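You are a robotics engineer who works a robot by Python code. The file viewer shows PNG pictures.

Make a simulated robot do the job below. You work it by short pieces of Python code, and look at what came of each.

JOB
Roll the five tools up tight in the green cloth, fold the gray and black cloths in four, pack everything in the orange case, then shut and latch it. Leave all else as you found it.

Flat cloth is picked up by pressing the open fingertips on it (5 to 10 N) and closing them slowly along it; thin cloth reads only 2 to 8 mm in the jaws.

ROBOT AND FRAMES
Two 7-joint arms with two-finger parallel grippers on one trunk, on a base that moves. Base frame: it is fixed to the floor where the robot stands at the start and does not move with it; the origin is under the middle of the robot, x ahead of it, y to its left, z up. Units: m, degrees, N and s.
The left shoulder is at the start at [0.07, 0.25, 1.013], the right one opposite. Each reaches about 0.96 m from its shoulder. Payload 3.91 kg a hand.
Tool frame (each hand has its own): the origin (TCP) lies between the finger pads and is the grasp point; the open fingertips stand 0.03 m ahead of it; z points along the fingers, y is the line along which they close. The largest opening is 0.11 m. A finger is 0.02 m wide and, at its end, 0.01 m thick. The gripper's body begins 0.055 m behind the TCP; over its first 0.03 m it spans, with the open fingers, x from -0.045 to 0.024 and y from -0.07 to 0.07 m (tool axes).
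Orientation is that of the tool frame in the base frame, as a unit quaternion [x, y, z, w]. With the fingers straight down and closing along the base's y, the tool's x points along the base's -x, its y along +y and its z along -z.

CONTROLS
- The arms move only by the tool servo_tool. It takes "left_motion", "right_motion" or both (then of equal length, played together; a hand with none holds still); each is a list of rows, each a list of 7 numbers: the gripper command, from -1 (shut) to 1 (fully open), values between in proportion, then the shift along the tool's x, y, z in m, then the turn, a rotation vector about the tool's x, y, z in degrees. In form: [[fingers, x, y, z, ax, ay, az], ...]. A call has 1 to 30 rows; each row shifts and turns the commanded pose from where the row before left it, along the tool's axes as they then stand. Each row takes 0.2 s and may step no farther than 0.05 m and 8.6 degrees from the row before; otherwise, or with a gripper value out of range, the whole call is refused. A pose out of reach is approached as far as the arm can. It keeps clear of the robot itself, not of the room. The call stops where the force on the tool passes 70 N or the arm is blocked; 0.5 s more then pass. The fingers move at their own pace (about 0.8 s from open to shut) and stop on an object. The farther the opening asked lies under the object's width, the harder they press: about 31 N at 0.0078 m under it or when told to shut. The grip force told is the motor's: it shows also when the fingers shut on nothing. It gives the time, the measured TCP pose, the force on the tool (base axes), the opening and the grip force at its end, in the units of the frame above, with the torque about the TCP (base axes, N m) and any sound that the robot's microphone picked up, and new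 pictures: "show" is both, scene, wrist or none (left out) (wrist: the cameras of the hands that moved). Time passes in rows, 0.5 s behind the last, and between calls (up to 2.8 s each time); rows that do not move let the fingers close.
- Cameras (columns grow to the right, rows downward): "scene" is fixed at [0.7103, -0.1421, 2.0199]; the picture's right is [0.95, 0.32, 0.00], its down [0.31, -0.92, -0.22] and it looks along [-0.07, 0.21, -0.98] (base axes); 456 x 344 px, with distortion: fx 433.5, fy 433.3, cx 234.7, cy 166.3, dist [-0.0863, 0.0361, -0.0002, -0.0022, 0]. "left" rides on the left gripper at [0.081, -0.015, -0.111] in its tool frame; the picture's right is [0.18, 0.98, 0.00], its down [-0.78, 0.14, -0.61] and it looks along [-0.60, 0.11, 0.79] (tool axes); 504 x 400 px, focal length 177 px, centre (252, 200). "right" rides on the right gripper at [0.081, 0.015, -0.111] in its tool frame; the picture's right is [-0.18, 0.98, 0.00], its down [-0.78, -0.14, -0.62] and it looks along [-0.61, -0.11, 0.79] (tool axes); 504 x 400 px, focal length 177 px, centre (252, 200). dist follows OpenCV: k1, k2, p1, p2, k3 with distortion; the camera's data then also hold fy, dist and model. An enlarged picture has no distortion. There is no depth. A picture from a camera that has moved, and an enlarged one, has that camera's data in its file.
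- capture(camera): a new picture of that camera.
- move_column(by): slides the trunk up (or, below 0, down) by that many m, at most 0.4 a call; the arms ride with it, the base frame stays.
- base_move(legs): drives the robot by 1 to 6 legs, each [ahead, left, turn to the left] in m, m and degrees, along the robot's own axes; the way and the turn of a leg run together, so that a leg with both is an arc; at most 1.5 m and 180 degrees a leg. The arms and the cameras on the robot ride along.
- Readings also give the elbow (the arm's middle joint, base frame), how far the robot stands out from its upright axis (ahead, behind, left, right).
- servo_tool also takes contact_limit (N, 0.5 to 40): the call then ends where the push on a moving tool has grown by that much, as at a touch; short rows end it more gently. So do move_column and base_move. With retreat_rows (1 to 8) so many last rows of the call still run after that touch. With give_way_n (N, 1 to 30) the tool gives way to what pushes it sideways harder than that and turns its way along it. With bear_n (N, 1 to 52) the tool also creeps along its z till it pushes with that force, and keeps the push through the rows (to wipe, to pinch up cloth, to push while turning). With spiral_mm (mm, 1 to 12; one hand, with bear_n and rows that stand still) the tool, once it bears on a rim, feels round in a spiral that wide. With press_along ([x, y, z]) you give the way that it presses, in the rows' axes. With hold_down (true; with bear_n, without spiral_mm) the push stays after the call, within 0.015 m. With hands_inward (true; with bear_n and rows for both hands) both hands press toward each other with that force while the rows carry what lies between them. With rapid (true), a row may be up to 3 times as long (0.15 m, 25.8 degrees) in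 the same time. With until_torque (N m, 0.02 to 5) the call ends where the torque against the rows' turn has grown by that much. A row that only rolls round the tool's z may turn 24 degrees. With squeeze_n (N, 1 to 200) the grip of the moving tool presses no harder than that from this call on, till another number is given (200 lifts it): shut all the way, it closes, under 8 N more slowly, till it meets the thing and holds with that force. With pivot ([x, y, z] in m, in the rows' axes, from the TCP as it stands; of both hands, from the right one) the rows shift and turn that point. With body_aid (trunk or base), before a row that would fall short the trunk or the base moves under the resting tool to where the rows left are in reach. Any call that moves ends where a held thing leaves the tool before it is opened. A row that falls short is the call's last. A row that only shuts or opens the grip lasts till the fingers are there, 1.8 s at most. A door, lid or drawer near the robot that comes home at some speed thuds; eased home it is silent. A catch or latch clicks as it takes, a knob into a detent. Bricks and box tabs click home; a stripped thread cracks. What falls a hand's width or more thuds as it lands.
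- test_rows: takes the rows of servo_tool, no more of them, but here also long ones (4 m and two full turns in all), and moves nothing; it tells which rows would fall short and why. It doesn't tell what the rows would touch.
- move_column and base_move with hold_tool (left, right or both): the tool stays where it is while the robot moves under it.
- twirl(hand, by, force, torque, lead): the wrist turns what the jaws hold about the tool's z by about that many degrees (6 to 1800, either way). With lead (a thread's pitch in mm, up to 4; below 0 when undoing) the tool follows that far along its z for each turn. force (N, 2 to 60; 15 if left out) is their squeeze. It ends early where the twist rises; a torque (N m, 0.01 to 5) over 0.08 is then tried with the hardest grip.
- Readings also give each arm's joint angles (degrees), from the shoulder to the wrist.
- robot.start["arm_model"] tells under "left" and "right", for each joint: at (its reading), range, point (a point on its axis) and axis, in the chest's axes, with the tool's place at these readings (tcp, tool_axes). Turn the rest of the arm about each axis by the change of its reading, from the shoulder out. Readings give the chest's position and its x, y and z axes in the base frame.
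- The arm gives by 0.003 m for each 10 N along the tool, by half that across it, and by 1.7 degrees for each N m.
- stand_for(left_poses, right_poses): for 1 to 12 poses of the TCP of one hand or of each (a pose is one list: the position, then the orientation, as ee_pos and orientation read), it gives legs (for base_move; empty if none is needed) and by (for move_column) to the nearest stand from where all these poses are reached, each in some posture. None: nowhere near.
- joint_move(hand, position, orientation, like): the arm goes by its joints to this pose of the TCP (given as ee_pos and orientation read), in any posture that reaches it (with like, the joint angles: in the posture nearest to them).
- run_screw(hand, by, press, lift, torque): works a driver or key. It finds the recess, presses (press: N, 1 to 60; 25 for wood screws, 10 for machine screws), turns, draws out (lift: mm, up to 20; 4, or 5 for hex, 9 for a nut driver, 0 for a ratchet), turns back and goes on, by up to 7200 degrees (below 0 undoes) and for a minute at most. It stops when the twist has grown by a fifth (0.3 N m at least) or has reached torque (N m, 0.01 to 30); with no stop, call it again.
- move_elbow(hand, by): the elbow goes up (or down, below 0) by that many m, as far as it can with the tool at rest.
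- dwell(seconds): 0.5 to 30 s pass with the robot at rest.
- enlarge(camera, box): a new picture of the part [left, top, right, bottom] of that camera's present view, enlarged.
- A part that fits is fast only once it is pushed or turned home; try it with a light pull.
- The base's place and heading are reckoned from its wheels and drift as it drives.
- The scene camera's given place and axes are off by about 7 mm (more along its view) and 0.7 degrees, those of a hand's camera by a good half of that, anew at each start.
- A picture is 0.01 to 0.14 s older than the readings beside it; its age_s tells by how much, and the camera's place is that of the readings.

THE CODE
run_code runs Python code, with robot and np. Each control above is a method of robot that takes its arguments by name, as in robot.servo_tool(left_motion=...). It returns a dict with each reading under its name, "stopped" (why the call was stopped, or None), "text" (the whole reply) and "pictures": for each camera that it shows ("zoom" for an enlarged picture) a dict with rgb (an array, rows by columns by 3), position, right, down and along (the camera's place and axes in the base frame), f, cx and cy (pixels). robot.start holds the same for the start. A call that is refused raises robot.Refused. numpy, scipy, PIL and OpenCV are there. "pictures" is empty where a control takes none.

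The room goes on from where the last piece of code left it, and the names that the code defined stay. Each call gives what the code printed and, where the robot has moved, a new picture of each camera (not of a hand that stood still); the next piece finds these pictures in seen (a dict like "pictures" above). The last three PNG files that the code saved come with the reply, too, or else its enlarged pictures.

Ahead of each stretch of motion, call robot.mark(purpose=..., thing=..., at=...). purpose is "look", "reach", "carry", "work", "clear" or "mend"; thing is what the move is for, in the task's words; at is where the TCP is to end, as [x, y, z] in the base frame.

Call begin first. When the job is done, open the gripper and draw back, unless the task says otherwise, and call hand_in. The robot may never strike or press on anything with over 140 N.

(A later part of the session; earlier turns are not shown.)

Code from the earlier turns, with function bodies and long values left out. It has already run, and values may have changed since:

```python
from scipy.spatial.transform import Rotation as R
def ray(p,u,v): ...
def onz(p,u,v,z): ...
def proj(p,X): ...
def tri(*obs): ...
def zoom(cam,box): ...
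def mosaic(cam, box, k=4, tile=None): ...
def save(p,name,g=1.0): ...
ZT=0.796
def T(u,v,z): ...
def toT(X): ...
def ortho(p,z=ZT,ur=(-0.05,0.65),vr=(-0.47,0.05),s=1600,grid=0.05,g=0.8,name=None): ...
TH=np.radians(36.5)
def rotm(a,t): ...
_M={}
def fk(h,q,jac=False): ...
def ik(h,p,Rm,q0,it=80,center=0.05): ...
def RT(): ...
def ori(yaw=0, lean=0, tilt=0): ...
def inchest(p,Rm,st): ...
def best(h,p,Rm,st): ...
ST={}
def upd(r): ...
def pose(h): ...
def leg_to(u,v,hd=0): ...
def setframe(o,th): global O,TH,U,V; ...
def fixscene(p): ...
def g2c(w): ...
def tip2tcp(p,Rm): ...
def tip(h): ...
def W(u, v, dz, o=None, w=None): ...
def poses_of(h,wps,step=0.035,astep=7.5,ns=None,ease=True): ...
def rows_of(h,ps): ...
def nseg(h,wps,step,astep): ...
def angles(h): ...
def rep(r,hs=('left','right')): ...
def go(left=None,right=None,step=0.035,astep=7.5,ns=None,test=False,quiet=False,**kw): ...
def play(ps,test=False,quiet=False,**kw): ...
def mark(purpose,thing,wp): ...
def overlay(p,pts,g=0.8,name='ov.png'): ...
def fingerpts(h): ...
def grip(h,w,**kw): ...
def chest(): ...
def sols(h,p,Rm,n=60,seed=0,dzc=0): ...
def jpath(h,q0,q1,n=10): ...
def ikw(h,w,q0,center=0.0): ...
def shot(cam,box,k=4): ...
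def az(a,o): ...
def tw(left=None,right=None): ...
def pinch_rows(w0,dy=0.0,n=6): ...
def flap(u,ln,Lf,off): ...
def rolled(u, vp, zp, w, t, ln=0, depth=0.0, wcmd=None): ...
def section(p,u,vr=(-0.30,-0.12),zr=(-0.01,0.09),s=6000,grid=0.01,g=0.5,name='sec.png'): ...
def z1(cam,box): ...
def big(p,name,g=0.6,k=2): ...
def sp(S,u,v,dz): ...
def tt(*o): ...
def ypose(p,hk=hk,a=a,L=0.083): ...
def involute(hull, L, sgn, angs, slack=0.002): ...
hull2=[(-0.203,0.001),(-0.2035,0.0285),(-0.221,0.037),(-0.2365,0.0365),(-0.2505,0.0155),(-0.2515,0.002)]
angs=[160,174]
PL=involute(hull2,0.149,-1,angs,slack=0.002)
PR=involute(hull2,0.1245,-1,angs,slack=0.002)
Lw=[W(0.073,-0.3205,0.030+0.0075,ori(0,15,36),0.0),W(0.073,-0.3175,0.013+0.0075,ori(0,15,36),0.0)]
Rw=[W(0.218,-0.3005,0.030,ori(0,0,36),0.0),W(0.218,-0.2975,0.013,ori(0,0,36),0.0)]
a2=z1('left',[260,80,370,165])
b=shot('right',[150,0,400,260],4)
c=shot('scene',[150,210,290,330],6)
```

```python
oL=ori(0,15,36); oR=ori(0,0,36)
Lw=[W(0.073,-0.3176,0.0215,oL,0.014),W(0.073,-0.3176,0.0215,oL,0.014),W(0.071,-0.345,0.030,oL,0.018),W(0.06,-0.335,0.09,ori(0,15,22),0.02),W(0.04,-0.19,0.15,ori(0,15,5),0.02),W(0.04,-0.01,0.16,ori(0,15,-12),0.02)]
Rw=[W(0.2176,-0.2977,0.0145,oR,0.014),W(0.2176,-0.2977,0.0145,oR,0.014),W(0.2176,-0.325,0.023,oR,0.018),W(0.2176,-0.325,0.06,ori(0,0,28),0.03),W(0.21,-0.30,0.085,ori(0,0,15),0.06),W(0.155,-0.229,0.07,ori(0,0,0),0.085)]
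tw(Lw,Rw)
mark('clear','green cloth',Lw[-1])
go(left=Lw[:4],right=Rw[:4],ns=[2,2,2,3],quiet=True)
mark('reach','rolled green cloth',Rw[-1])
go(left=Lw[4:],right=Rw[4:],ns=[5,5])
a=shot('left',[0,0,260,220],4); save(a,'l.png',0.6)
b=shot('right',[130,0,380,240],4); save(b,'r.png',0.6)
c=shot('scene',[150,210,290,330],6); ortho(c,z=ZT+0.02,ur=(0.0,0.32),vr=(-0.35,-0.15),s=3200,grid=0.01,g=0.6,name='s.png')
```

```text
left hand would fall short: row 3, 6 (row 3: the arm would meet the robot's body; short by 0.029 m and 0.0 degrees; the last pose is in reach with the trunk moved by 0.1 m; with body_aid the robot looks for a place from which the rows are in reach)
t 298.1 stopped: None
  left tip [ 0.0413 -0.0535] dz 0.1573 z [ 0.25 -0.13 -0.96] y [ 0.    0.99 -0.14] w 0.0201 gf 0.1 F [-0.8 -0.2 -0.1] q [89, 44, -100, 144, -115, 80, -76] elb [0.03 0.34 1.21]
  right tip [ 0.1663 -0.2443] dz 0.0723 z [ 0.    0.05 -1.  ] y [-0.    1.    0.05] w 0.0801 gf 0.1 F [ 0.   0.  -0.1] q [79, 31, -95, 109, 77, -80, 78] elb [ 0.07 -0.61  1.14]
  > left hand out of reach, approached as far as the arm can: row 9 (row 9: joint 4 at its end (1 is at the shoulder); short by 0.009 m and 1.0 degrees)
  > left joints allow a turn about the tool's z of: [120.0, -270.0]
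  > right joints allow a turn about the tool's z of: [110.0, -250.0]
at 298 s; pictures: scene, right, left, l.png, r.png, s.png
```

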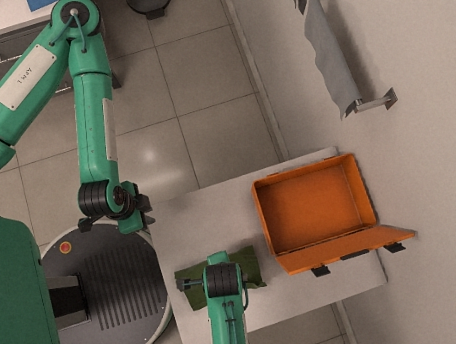

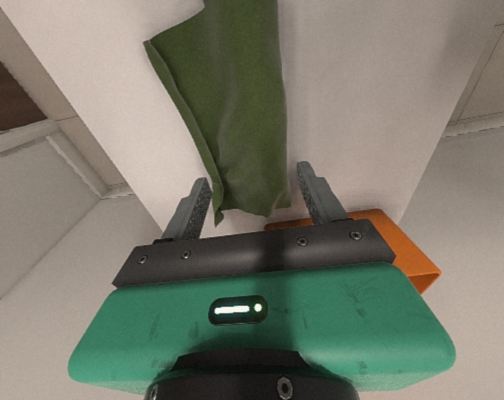

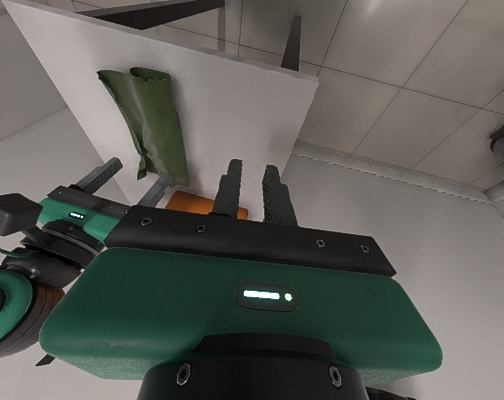

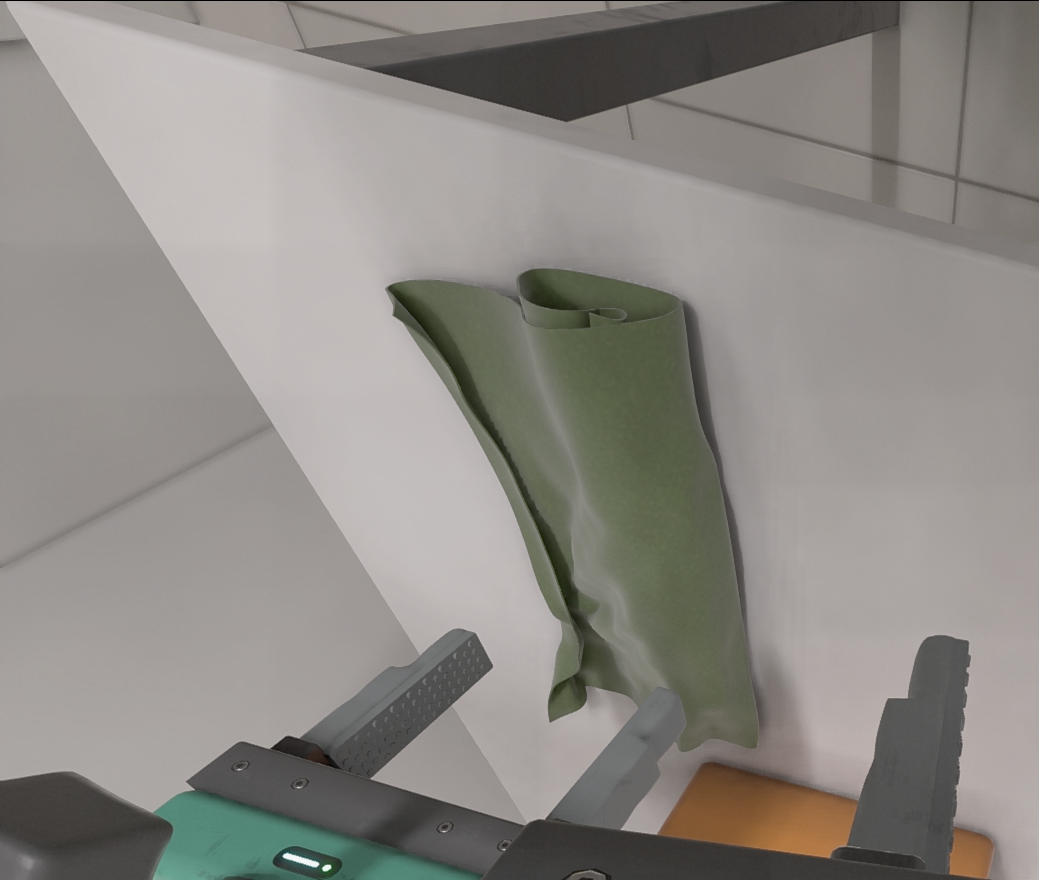

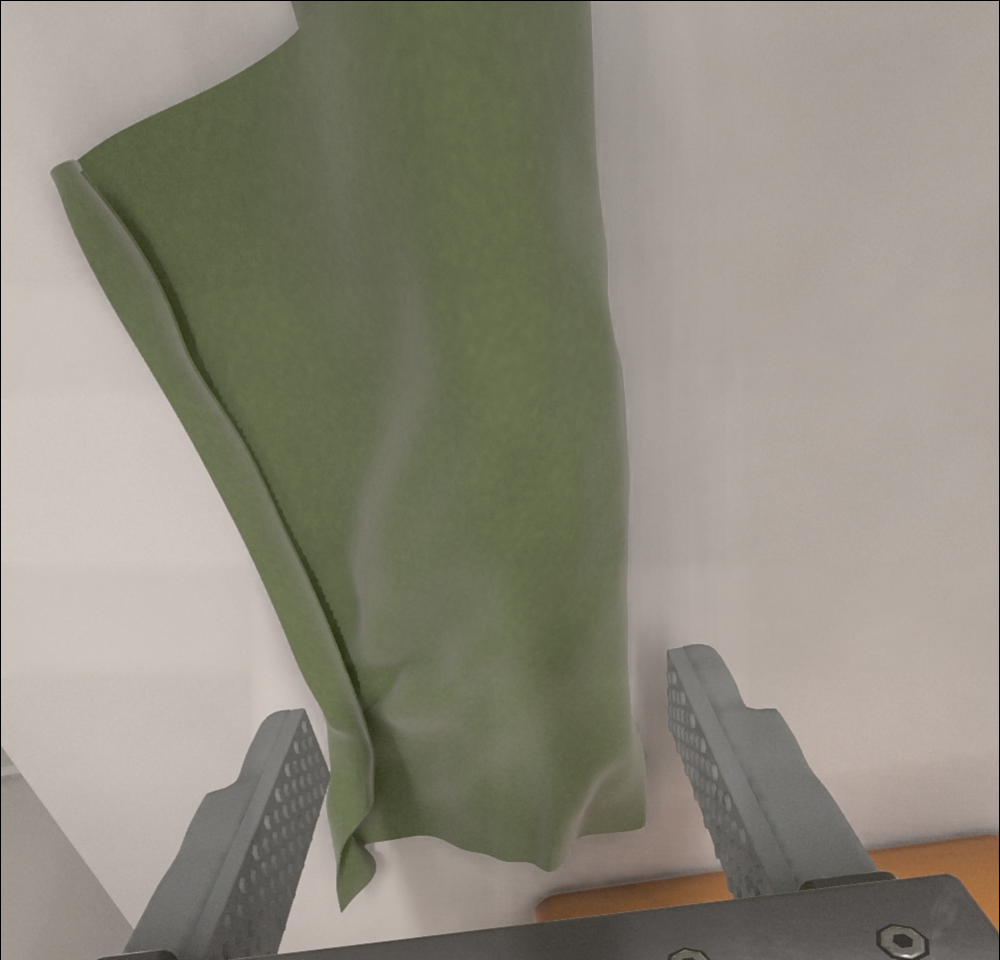

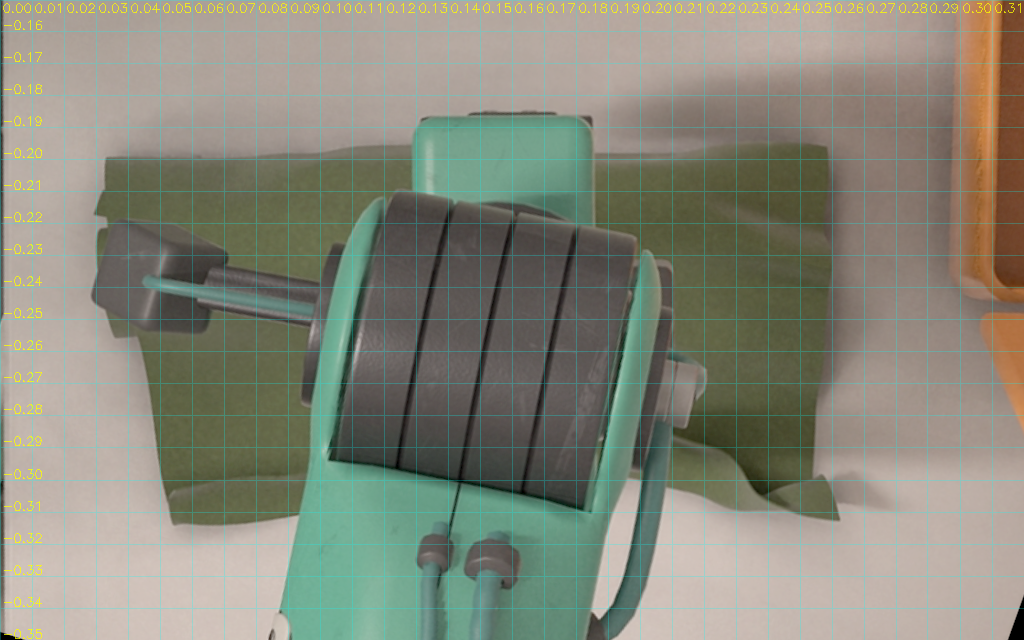

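```python
ortho(b,z=ZT+0.02,ur=(0.05,0.30),vr=(-0.33,-0.16),s=4000,grid=0.01,g=0.6,name='r.png')
print(toT(b['position']))
c2=shot('scene',[235,140,430,290],6)
ortho(c2,z=0.911,ur=(0.27,0.62),vr=(-0.29,-0.01),s=2800,grid=0.01,g=0.7,name='s.png')
ortho(c2,z=0.800,ur=(0.27,0.62),vr=(-0.29,-0.01),s=2800,grid=0.01,g=0.7,name='s2.png')
```

```text
[ 0.0857 -0.2376  1.0092]
at 298 s; pictures: r.png, s.png, s2.png
```

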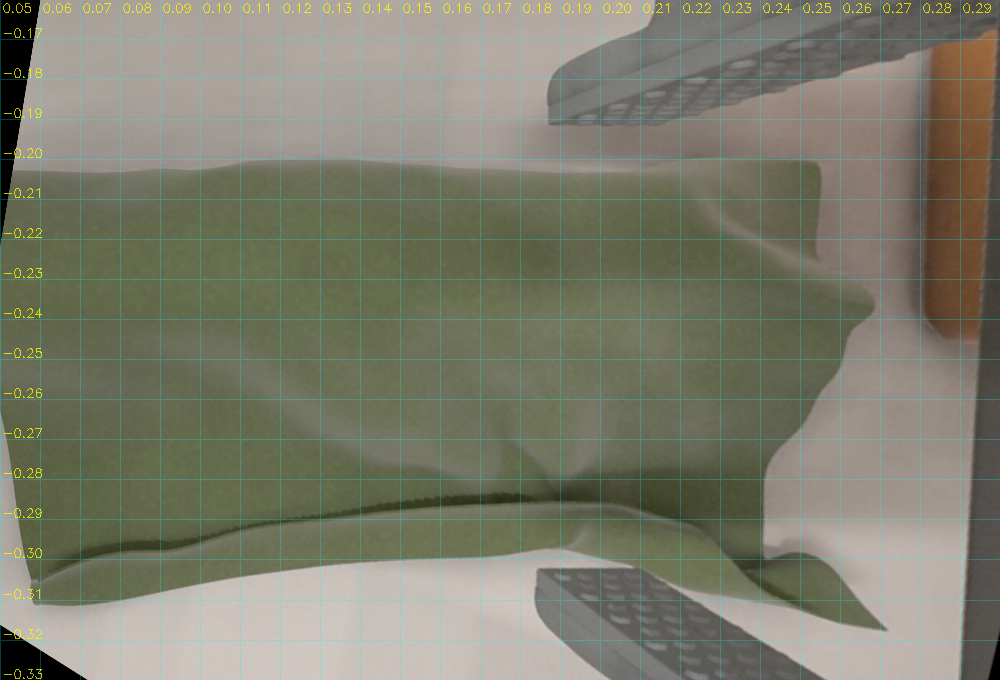

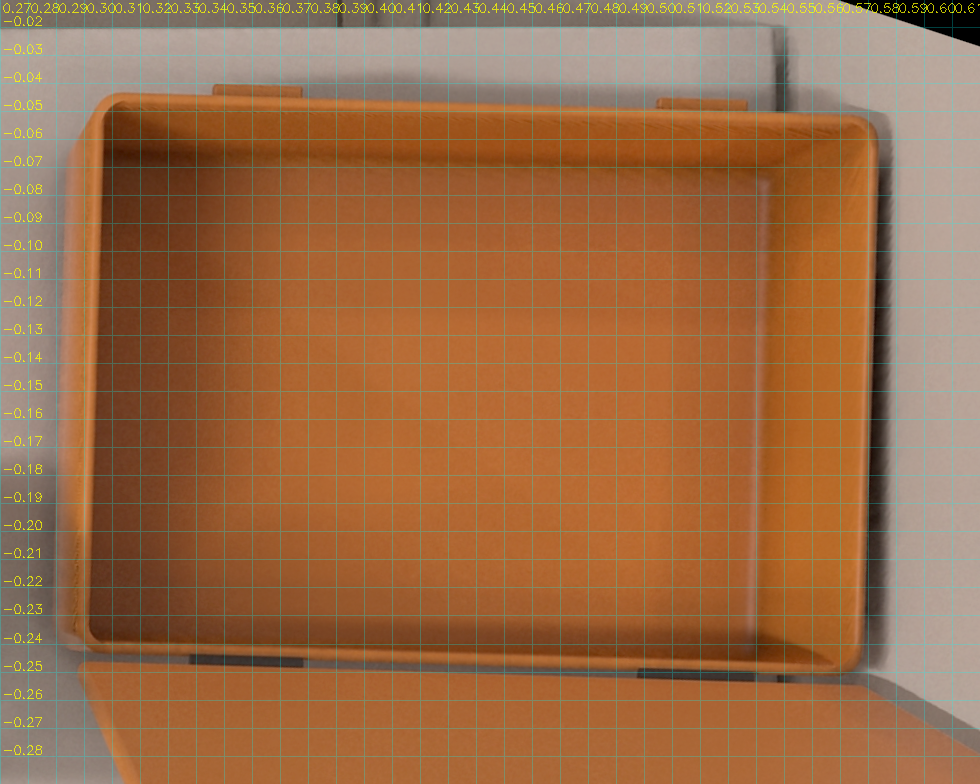

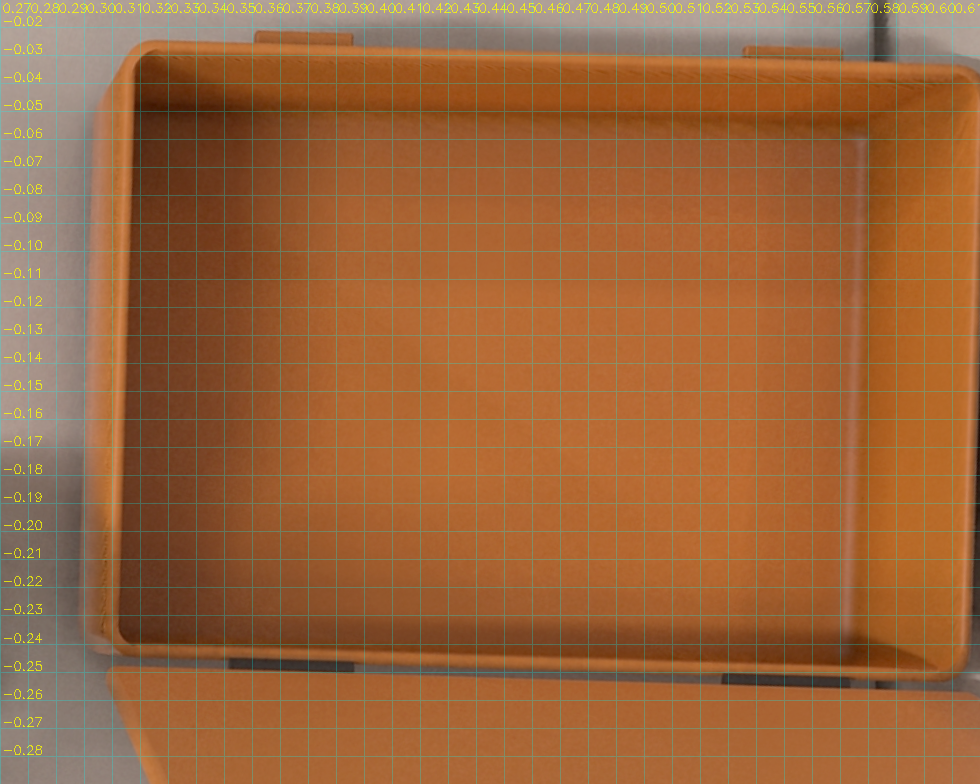

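```python
o0=ori(0,0,0)
Rw=[W(0.150,-0.2245,0.045,o0,0.069),W(0.150,-0.2235,0.0045,o0,0.069)]
mark('reach','rolled green cloth',Rw[-1])
go(right=Rw,ns=[2,4])
b=shot('right',[170,90,340,240],5); save(b,'r.png',0.6)
a=shot('left',[70,40,230,200],6); save(a,'l.png',0.6)
```

```text
t 300.3 stopped: None
  right tip [ 0.1494 -0.2235] dz 0.0059 z [ 0. -0. -1.] y [-0.  1. -0.] w 0.0693 gf 0.1 F [0.1 0.4 0.4] q [74, 26, -100, 105, 71, -78, 82] elb [ 0.08 -0.58  1.11]
  > right joints allow a turn about the tool's z of: [120.0, -260.0]
at 300 s; pictures: scene, right, r.png, l.png
```

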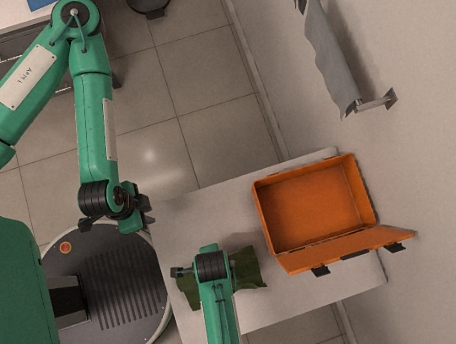

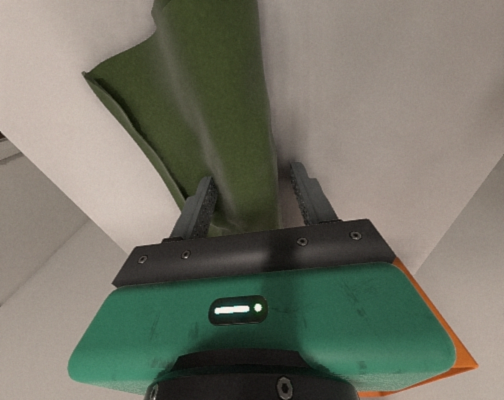

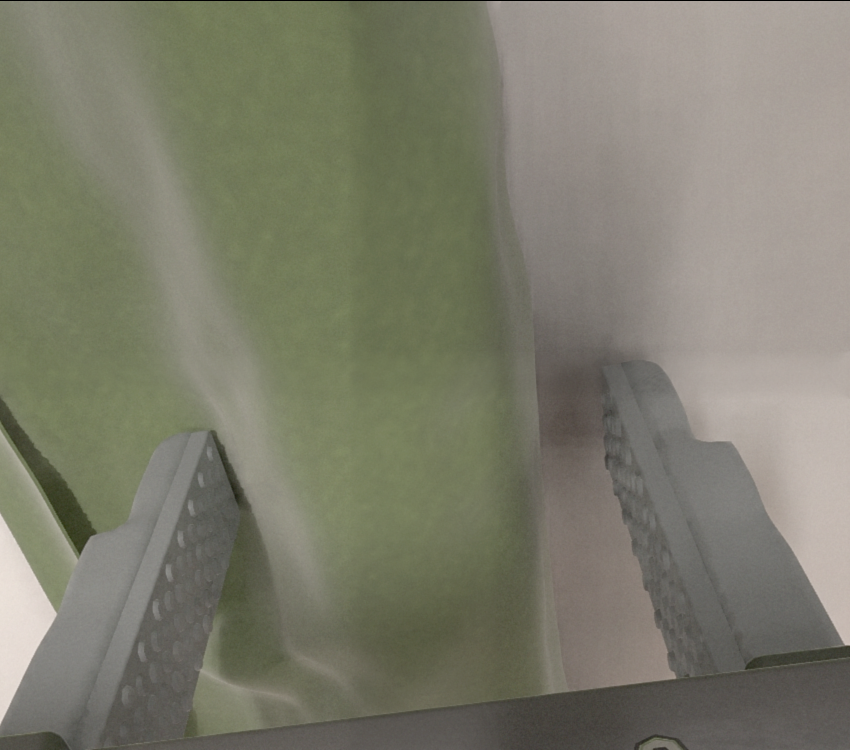

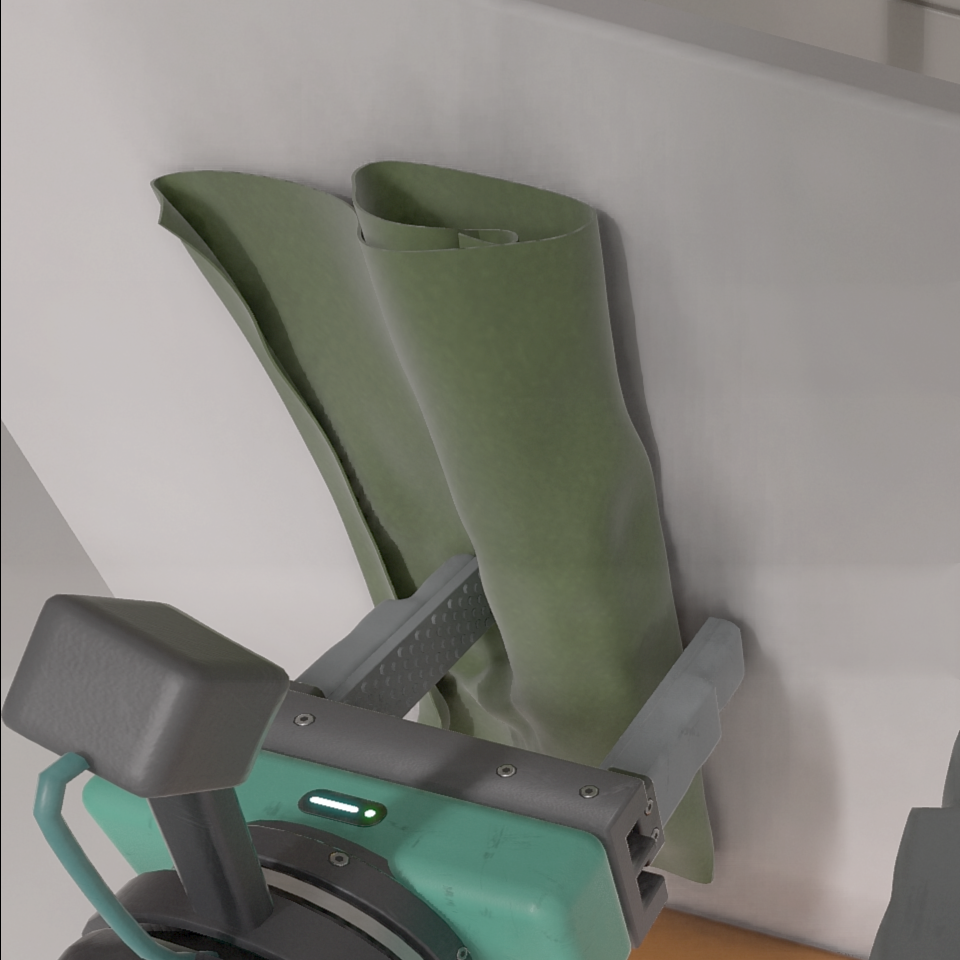

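```python
Rw=[W(0.150,-0.2255,0.0035,o0,0.062),W(0.150,-0.227,0.0035,o0,0.054),W(0.150,-0.227,0.0035,o0,0.0),W(0.150,-0.227,0.0035,o0,0.0)]
mark('reach','rolled green cloth',Rw[-1])
go(right=Rw,ns=[1,1,1,4],squeeze_n=7)
b=shot('right',[170,90,340,240],5); save(b,'r.png',0.6)
a=shot('left',[70,40,230,200],6); save(a,'l.png',0.6)
```

```text
t 303.0 stopped: None
  right tip [ 0.1502 -0.2274] dz 0.0032 z [-0. -0. -1.] y [ 0.01  1.   -0.  ] w 0.0468 gf 8.2 F [-0.6 -0.   1.6] q [74, 26, -100, 105, 71, -78, 82] elb [ 0.08 -0.58  1.11]
  > right joints allow a turn about the tool's z of: [120.0, -260.0]
at 313 s; pictures: scene, right, r.png, l.png
```

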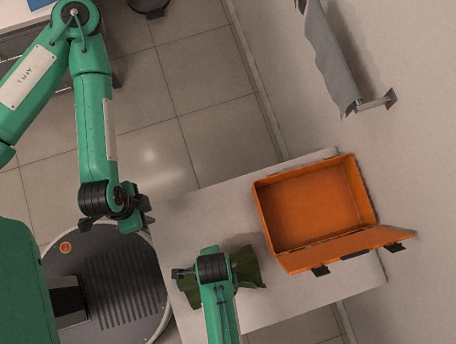

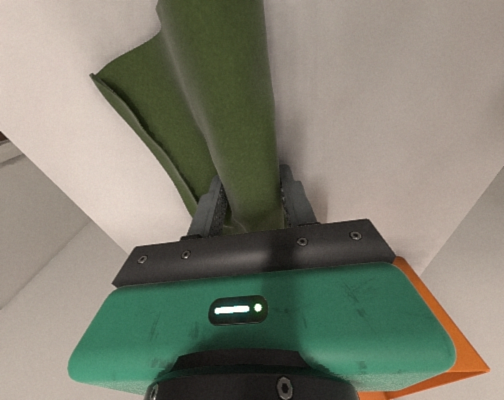

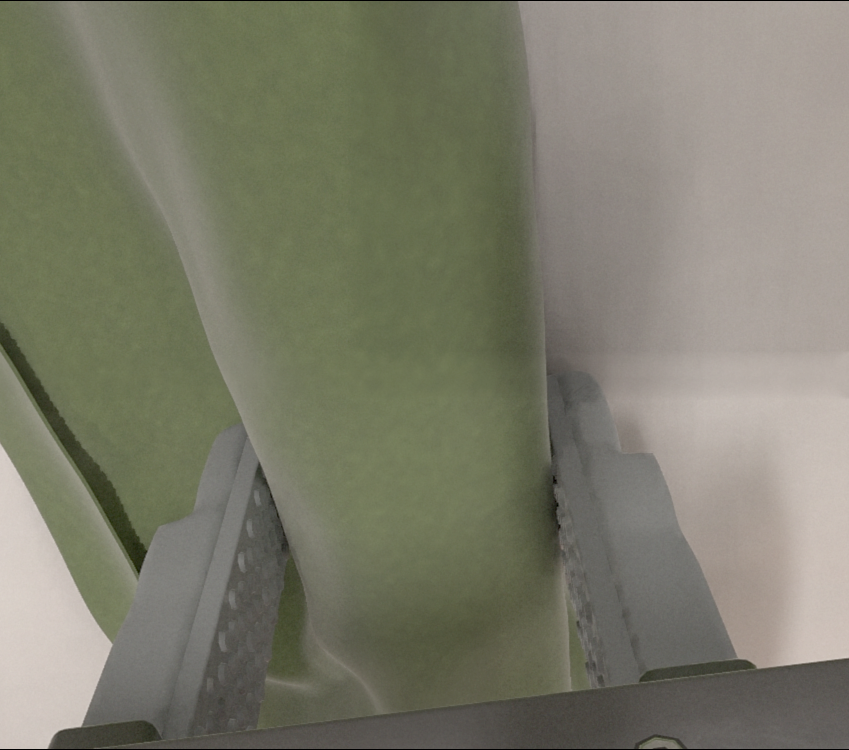

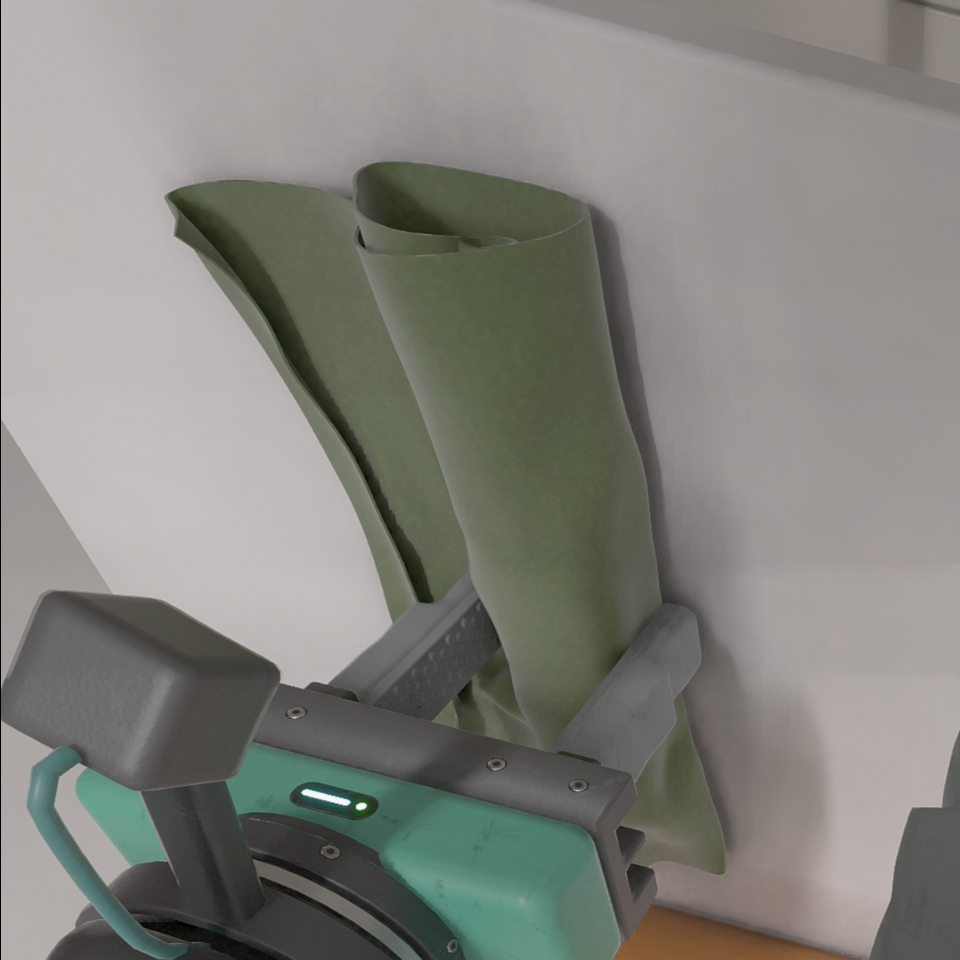

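```python
Rw=[W(0.150,-0.227,0.010,o0,0.0),W(0.150,-0.227,0.03,o0,0.0)]
mark('carry','rolled green cloth',W(0.444,-0.17,0.01,o0))
r=go(right=Rw,ns=[2,3])
print(RT().T@np.array(ST['right_torque']) if 'right_torque' in ST else ST.keys())
b=z1('right',[150,0,340,240]); big(b,'r.png',0.6,2)
a=z1('left',[70,40,230,200]); big(a,'l.png',0.6,2)
```

```text
t 315.5 stopped: None
  right tip [ 0.1493 -0.2274] dz 0.0299 z [ 0.01 -0.   -1.  ] y [-0.  1. -0.] w 0.0465 gf 7.2 F [ 0.   0.2 -1.5] q [76, 26, -98, 107, 72, -80, 82] elb [ 0.08 -0.59  1.12]
  > right joints allow a turn about the tool's z of: [110.0, -250.0]
dict_keys(['stopped', 'clock', 'left_ee_pos', 'left_orientation', 'left_force', 'left_wrist_torque', 'left_gripper_width', 'left_finger_force', 'left_joint angles', 'left_elbow', 'right_ee_pos', 'right_orientation', 'right_force', 'right_wrist_torque', 'right_gripper_width', 'right_finger_force', 'right_joint angles', 'right_elbow', 'trunk travel left (down, up)', 'robot x, y, heading', 'stands out', 'chest position', 'chest axes', 'arm_model', "right joints allow a turn about the tool's z of", 'stopped in row 9 (right hand)', 'left_mean force', 'right_mean force', 'stopped in row 7 (right hand)', 'stopped in row 6 (right hand)', "left joints allow a turn about the tool's z of", 'stopped in row 5 (right hand)', 'stopped in row 6 (left hand)', 'stopped in row 5 (left hand)', 'left hand out of reach, approached as far as the arm can'])
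at 318 s; pictures: scene, right, r.png, l.png
```

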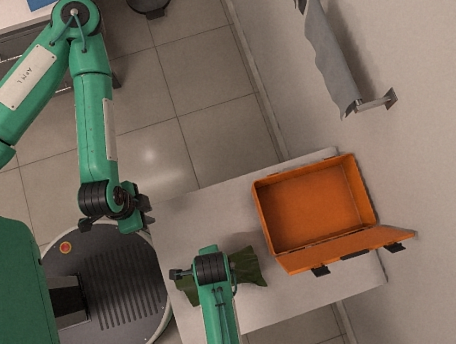

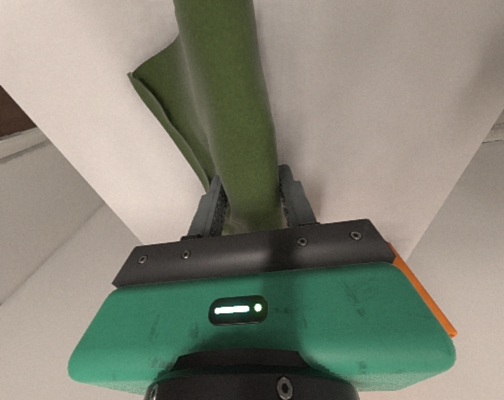

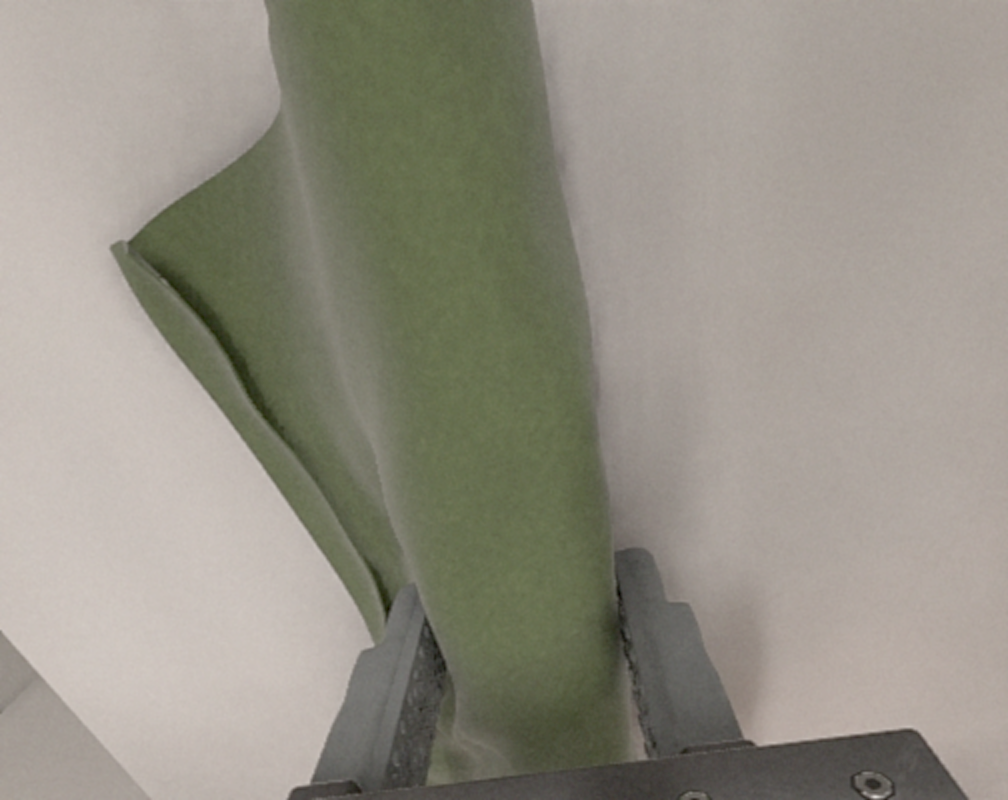

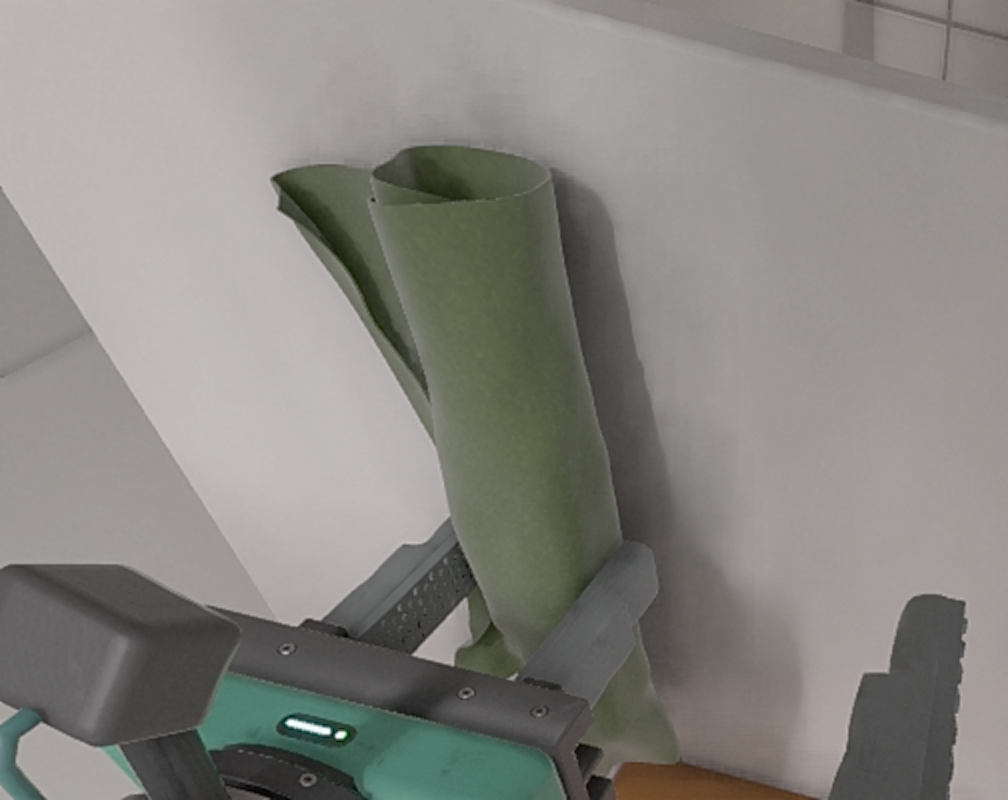

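```python
print(RT().T@np.array(ST['right_wrist_torque']))
c=z1('scene',[165,235,275,318]); big(c,'s.png',0.6,2)
a=z1('left',[105,50,175,105]); section(a,0.036,vr=(-0.31,-0.17),zr=(-0.02,0.09),name='l.png')
```

```text
[-0.03359033 -0.01310303  0.        ]
at 323 s; pictures: s.png, l.png
```

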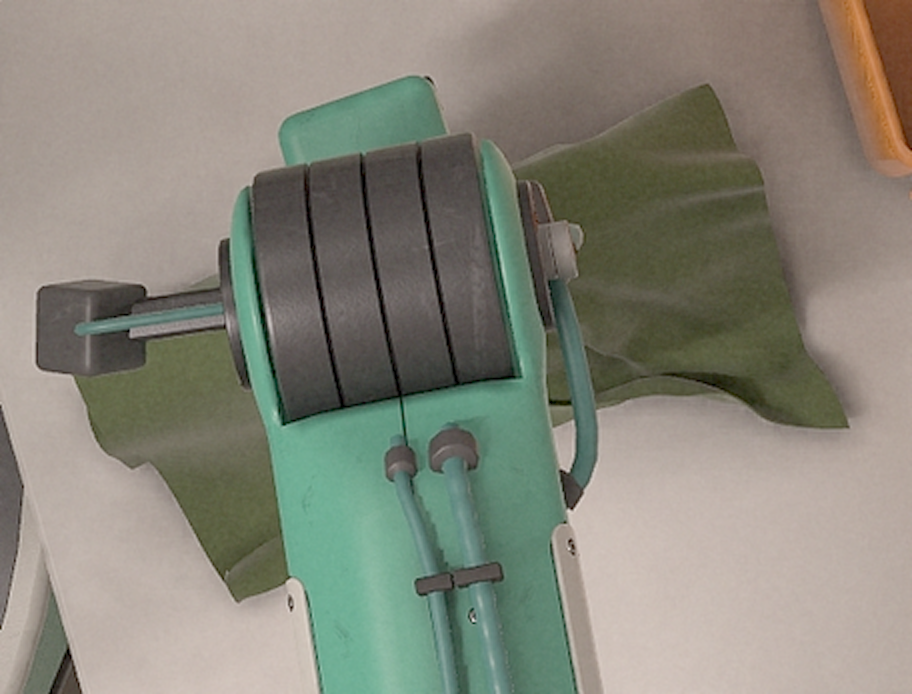

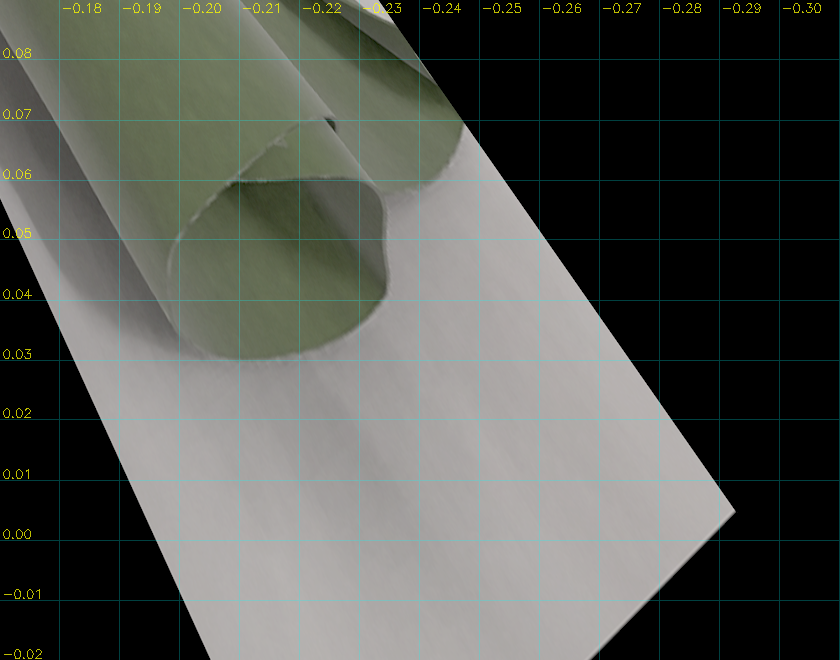

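```python
Lc=seen['left'] if 'left' in seen else None
def pxl(p,X,f0=177.3,cx=252,cy=200):
    d=np.array(X)-p['position']; z=d@p['along']; return np.round([cx+f0*(d@p['right'])/z,cy+f0*(d@p['down'])/z],1)
for u in (0.03,0.036,0.042):
    print(u,[pxl(a,T(u,-0.201,ZT+dz)) for dz in (0.015,0.025,0.035,0.042)])
print('finger',[pxl(a,T(0.14,-0.198,ZT+dz)) for dz in (0.003,0.03)])
print('far',[pxl(a,T(0.258,-0.198,ZT+dz)) for dz in (0.01,0.02,0.037)])
print(toT(a['position']))
```

```text
0.03 [array([164.9,  70.7]), array([161.2,  73.1]), array([157.3,  75.6]), array([154.5,  77.5])]
0.036 [array([165.9,  75.9]), array([162.3,  78.3]), array([158.5,  81. ]), array([155.7,  82.9])]
0.042 [array([166.8,  80.8]), array([163.3,  83.4]), array([159.6,  86.1]), array([156.9,  88.1])]
finger [array([182.2, 138.1]), array([175.8, 146.4])]
far [array([187.8, 183.2]), array([186.1, 186.2]), array([183. , 191.6])]
[-0.0726 -0.0523  1.0693]
at 323 s; pictures: none, as the robot has not moved
```

```python
print(ST['trunk travel left (down, up)'],ST['robot x, y, heading'],toT(ST['chest position']),ST['stands out'])
print(_M['right'][5])
```

```text
[-0.648, 0.292] [0.2349, -0.4108, 34.7] [-0.3381 -0.1705  1.212 ] [0.54, 0.29, 0.59, 0.48]
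[[ -66.  170.]
 [ -23.  147.]
 [-147.  147.]
 [   2.  144.]
 [-164.  164.]
 [-115.  115.]
 [-172.  172.]]
at 323 s; pictures: none, as the robot has not moved
```

```python
def links(h,q,st):
    u,v,hd,zc=st; c=T(u,v,zc); Rb=R.from_euler('z',TH+np.radians(hd)).as_matrix()
    p,Rm,P=fk(h,q); return np.array([toT(c+Rb@x) for x in list(P)+[p]])
st0=(-0.338,-0.1705,-0.3,1.212)
print(links('right',ST['right_joint angles'],st0).round(3))
LID=np.array([[u,-0.25+(-0.037)*s,0.911+0.2*s] for u in np.linspace(0.30,0.585,12) for s in np.linspace(0,1,8)]+[[u,-0.32,1.11] for u in (0.35,0.39,0.50,0.54)])
def segd(a,b,X):
    d=b-a; s=np.clip((X-a)@d/(d@d),0,1); return np.linalg.norm(X-(a+s[:,None]*d),axis=1).min()
def track(h,wps,st,q0=None,n=6):
    q=np.array(ST[h+'_joint angles'] if q0 is None else q0,float); out=[]
    for w in wps:
        pc,Rc=inchest(w[0],w[1],st); q,e,P=ik(h,pc,Rc,q,center=0.02); Lk=links(h,q,st)
        out.append((q.round().astype(int).tolist(),round(e,4),Lk[3].round(2).tolist(),Lk[5].round(2).tolist(),round(segd(Lk[3],Lk[5],LID),3)))
    return out
wps=[W(0.17,-0.18,0.2,o0),W(0.3,-0.15,0.21,o0),W(0.444,-0.11,0.21,o0),W(0.444,-0.11,0.08,o0),W(0.444,-0.172,0.008,o0)]
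for st in [st0,(-0.338,-0.17,0,1.35),(-0.338,-0.05,0,1.212),(-0.338,0.05,0,1.212),(-0.338,0.13,0,1.212),(-0.338,0.05,0,1.3)]:
    print(st)
    for x in track('right',wps,st)[2:]: print('   ',x)
```

```text
[[-0.272 -0.345  1.213]
 [-0.272 -0.42   1.213]
 [-0.168 -0.474  1.186]
 [ 0.082 -0.583  1.12 ]
 [ 0.115 -0.471  1.093]
 [ 0.146 -0.225  1.049]
 [ 0.147 -0.225  0.994]
 [ 0.149 -0.225  0.859]]
(-0.338, -0.1705, -0.3, 1.212)
    ([87, -15, -70, 20, 70, -94, 33], np.float64(0.0169), [0.11, -0.3, 1.2], [0.43, -0.12, 1.23], np.float64(0.131))
    ([76, -15, -67, 19, 60, -86, 32], np.float64(0.0272), [0.1, -0.3, 1.13], [0.42, -0.12, 1.1], np.float64(0.086))
    ([74, -18, -61, 2, 55, -76, 20], np.float64(0.0133), [0.09, -0.28, 1.12], [0.43, -0.17, 1.02], np.float64(0.059))
(-0.338, -0.17, 0, 1.35)
    ([79, -21, -73, 4, 68, -81, 26], np.float64(0.0198), [0.09, -0.26, 1.29], [0.43, -0.12, 1.23], np.float64(0.18))
    ([69, -20, -74, 4, 63, -71, 26], np.float64(0.0545), [0.07, -0.26, 1.22], [0.4, -0.13, 1.1], np.float64(0.118))
    ([64, -16, -74, 4, 64, -66, 22], np.float64(0.0598), [0.07, -0.29, 1.19], [0.39, -0.19, 1.03], np.float64(0.063))
(-0.338, -0.05, 0, 1.212)
    ([87, 3, -78, 39, 79, -95, 35], np.float64(0.0), [0.13, -0.3, 1.2], [0.44, -0.11, 1.23], np.float64(0.123))
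    ([76, 1, -73, 34, 68, -87, 31], np.float64(0.0), [0.12, -0.29, 1.12], [0.44, -0.11, 1.1], np.float64(0.087))
    ([69, 5, -69, 33, 63, -83, 26], np.float64(0.0), [0.11, -0.31, 1.08], [0.44, -0.17, 1.02], np.float64(0.04))
(-0.338, 0.05, 0, 1.212)
    ([87, 15, -79, 48, 81, -95, 32], np.float64(0.0), [0.12, -0.29, 1.2], [0.44, -0.11, 1.23], np.float64(0.13))
    ([75, 13, -75, 44, 72, -88, 29], np.float64(0.0), [0.11, -0.27, 1.12], [0.44, -0.11, 1.1], np.float64(0.095))
    ([69, 15, -69, 39, 66, -83, 21], np.float64(0.0), [0.1, -0.29, 1.08], [0.44, -0.17, 1.02], np.float64(0.054))
(-0.338, 0.13, 0, 1.212)
    ([86, 23, -79, 50, 81, -96, 26], np.float64(0.0), [0.11, -0.26, 1.19], [0.44, -0.11, 1.23], np.float64(0.143))
    ([75, 21, -74, 46, 73, -88, 24], np.float64(0.0), [0.1, -0.24, 1.12], [0.44, -0.11, 1.1], np.float64(0.112))
    ([68, 21, -68, 38, 67, -83, 15], np.float64(0.0), [0.09, -0.25, 1.08], [0.44, -0.17, 1.02], np.float64(0.072))
(-0.338, 0.05, 0, 1.3)
    ([79, 15, -77, 46, 75, -90, 30], np.float64(0.0), [0.12, -0.28, 1.23], [0.44, -0.11, 1.23], np.float64(0.149))
    ([68, 8, -70, 34, 65, -81, 24], np.float64(0.0), [0.1, -0.24, 1.16], [0.44, -0.11, 1.1], np.float64(0.117))
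    ([64, 5, -60, 18, 57, -74, 11], np.float64(0.0), [0.09, -0.22, 1.14], [0.44, -0.17, 1.02], np.float64(0.086))
at 323 s; pictures: none, as the robot has not moved
```

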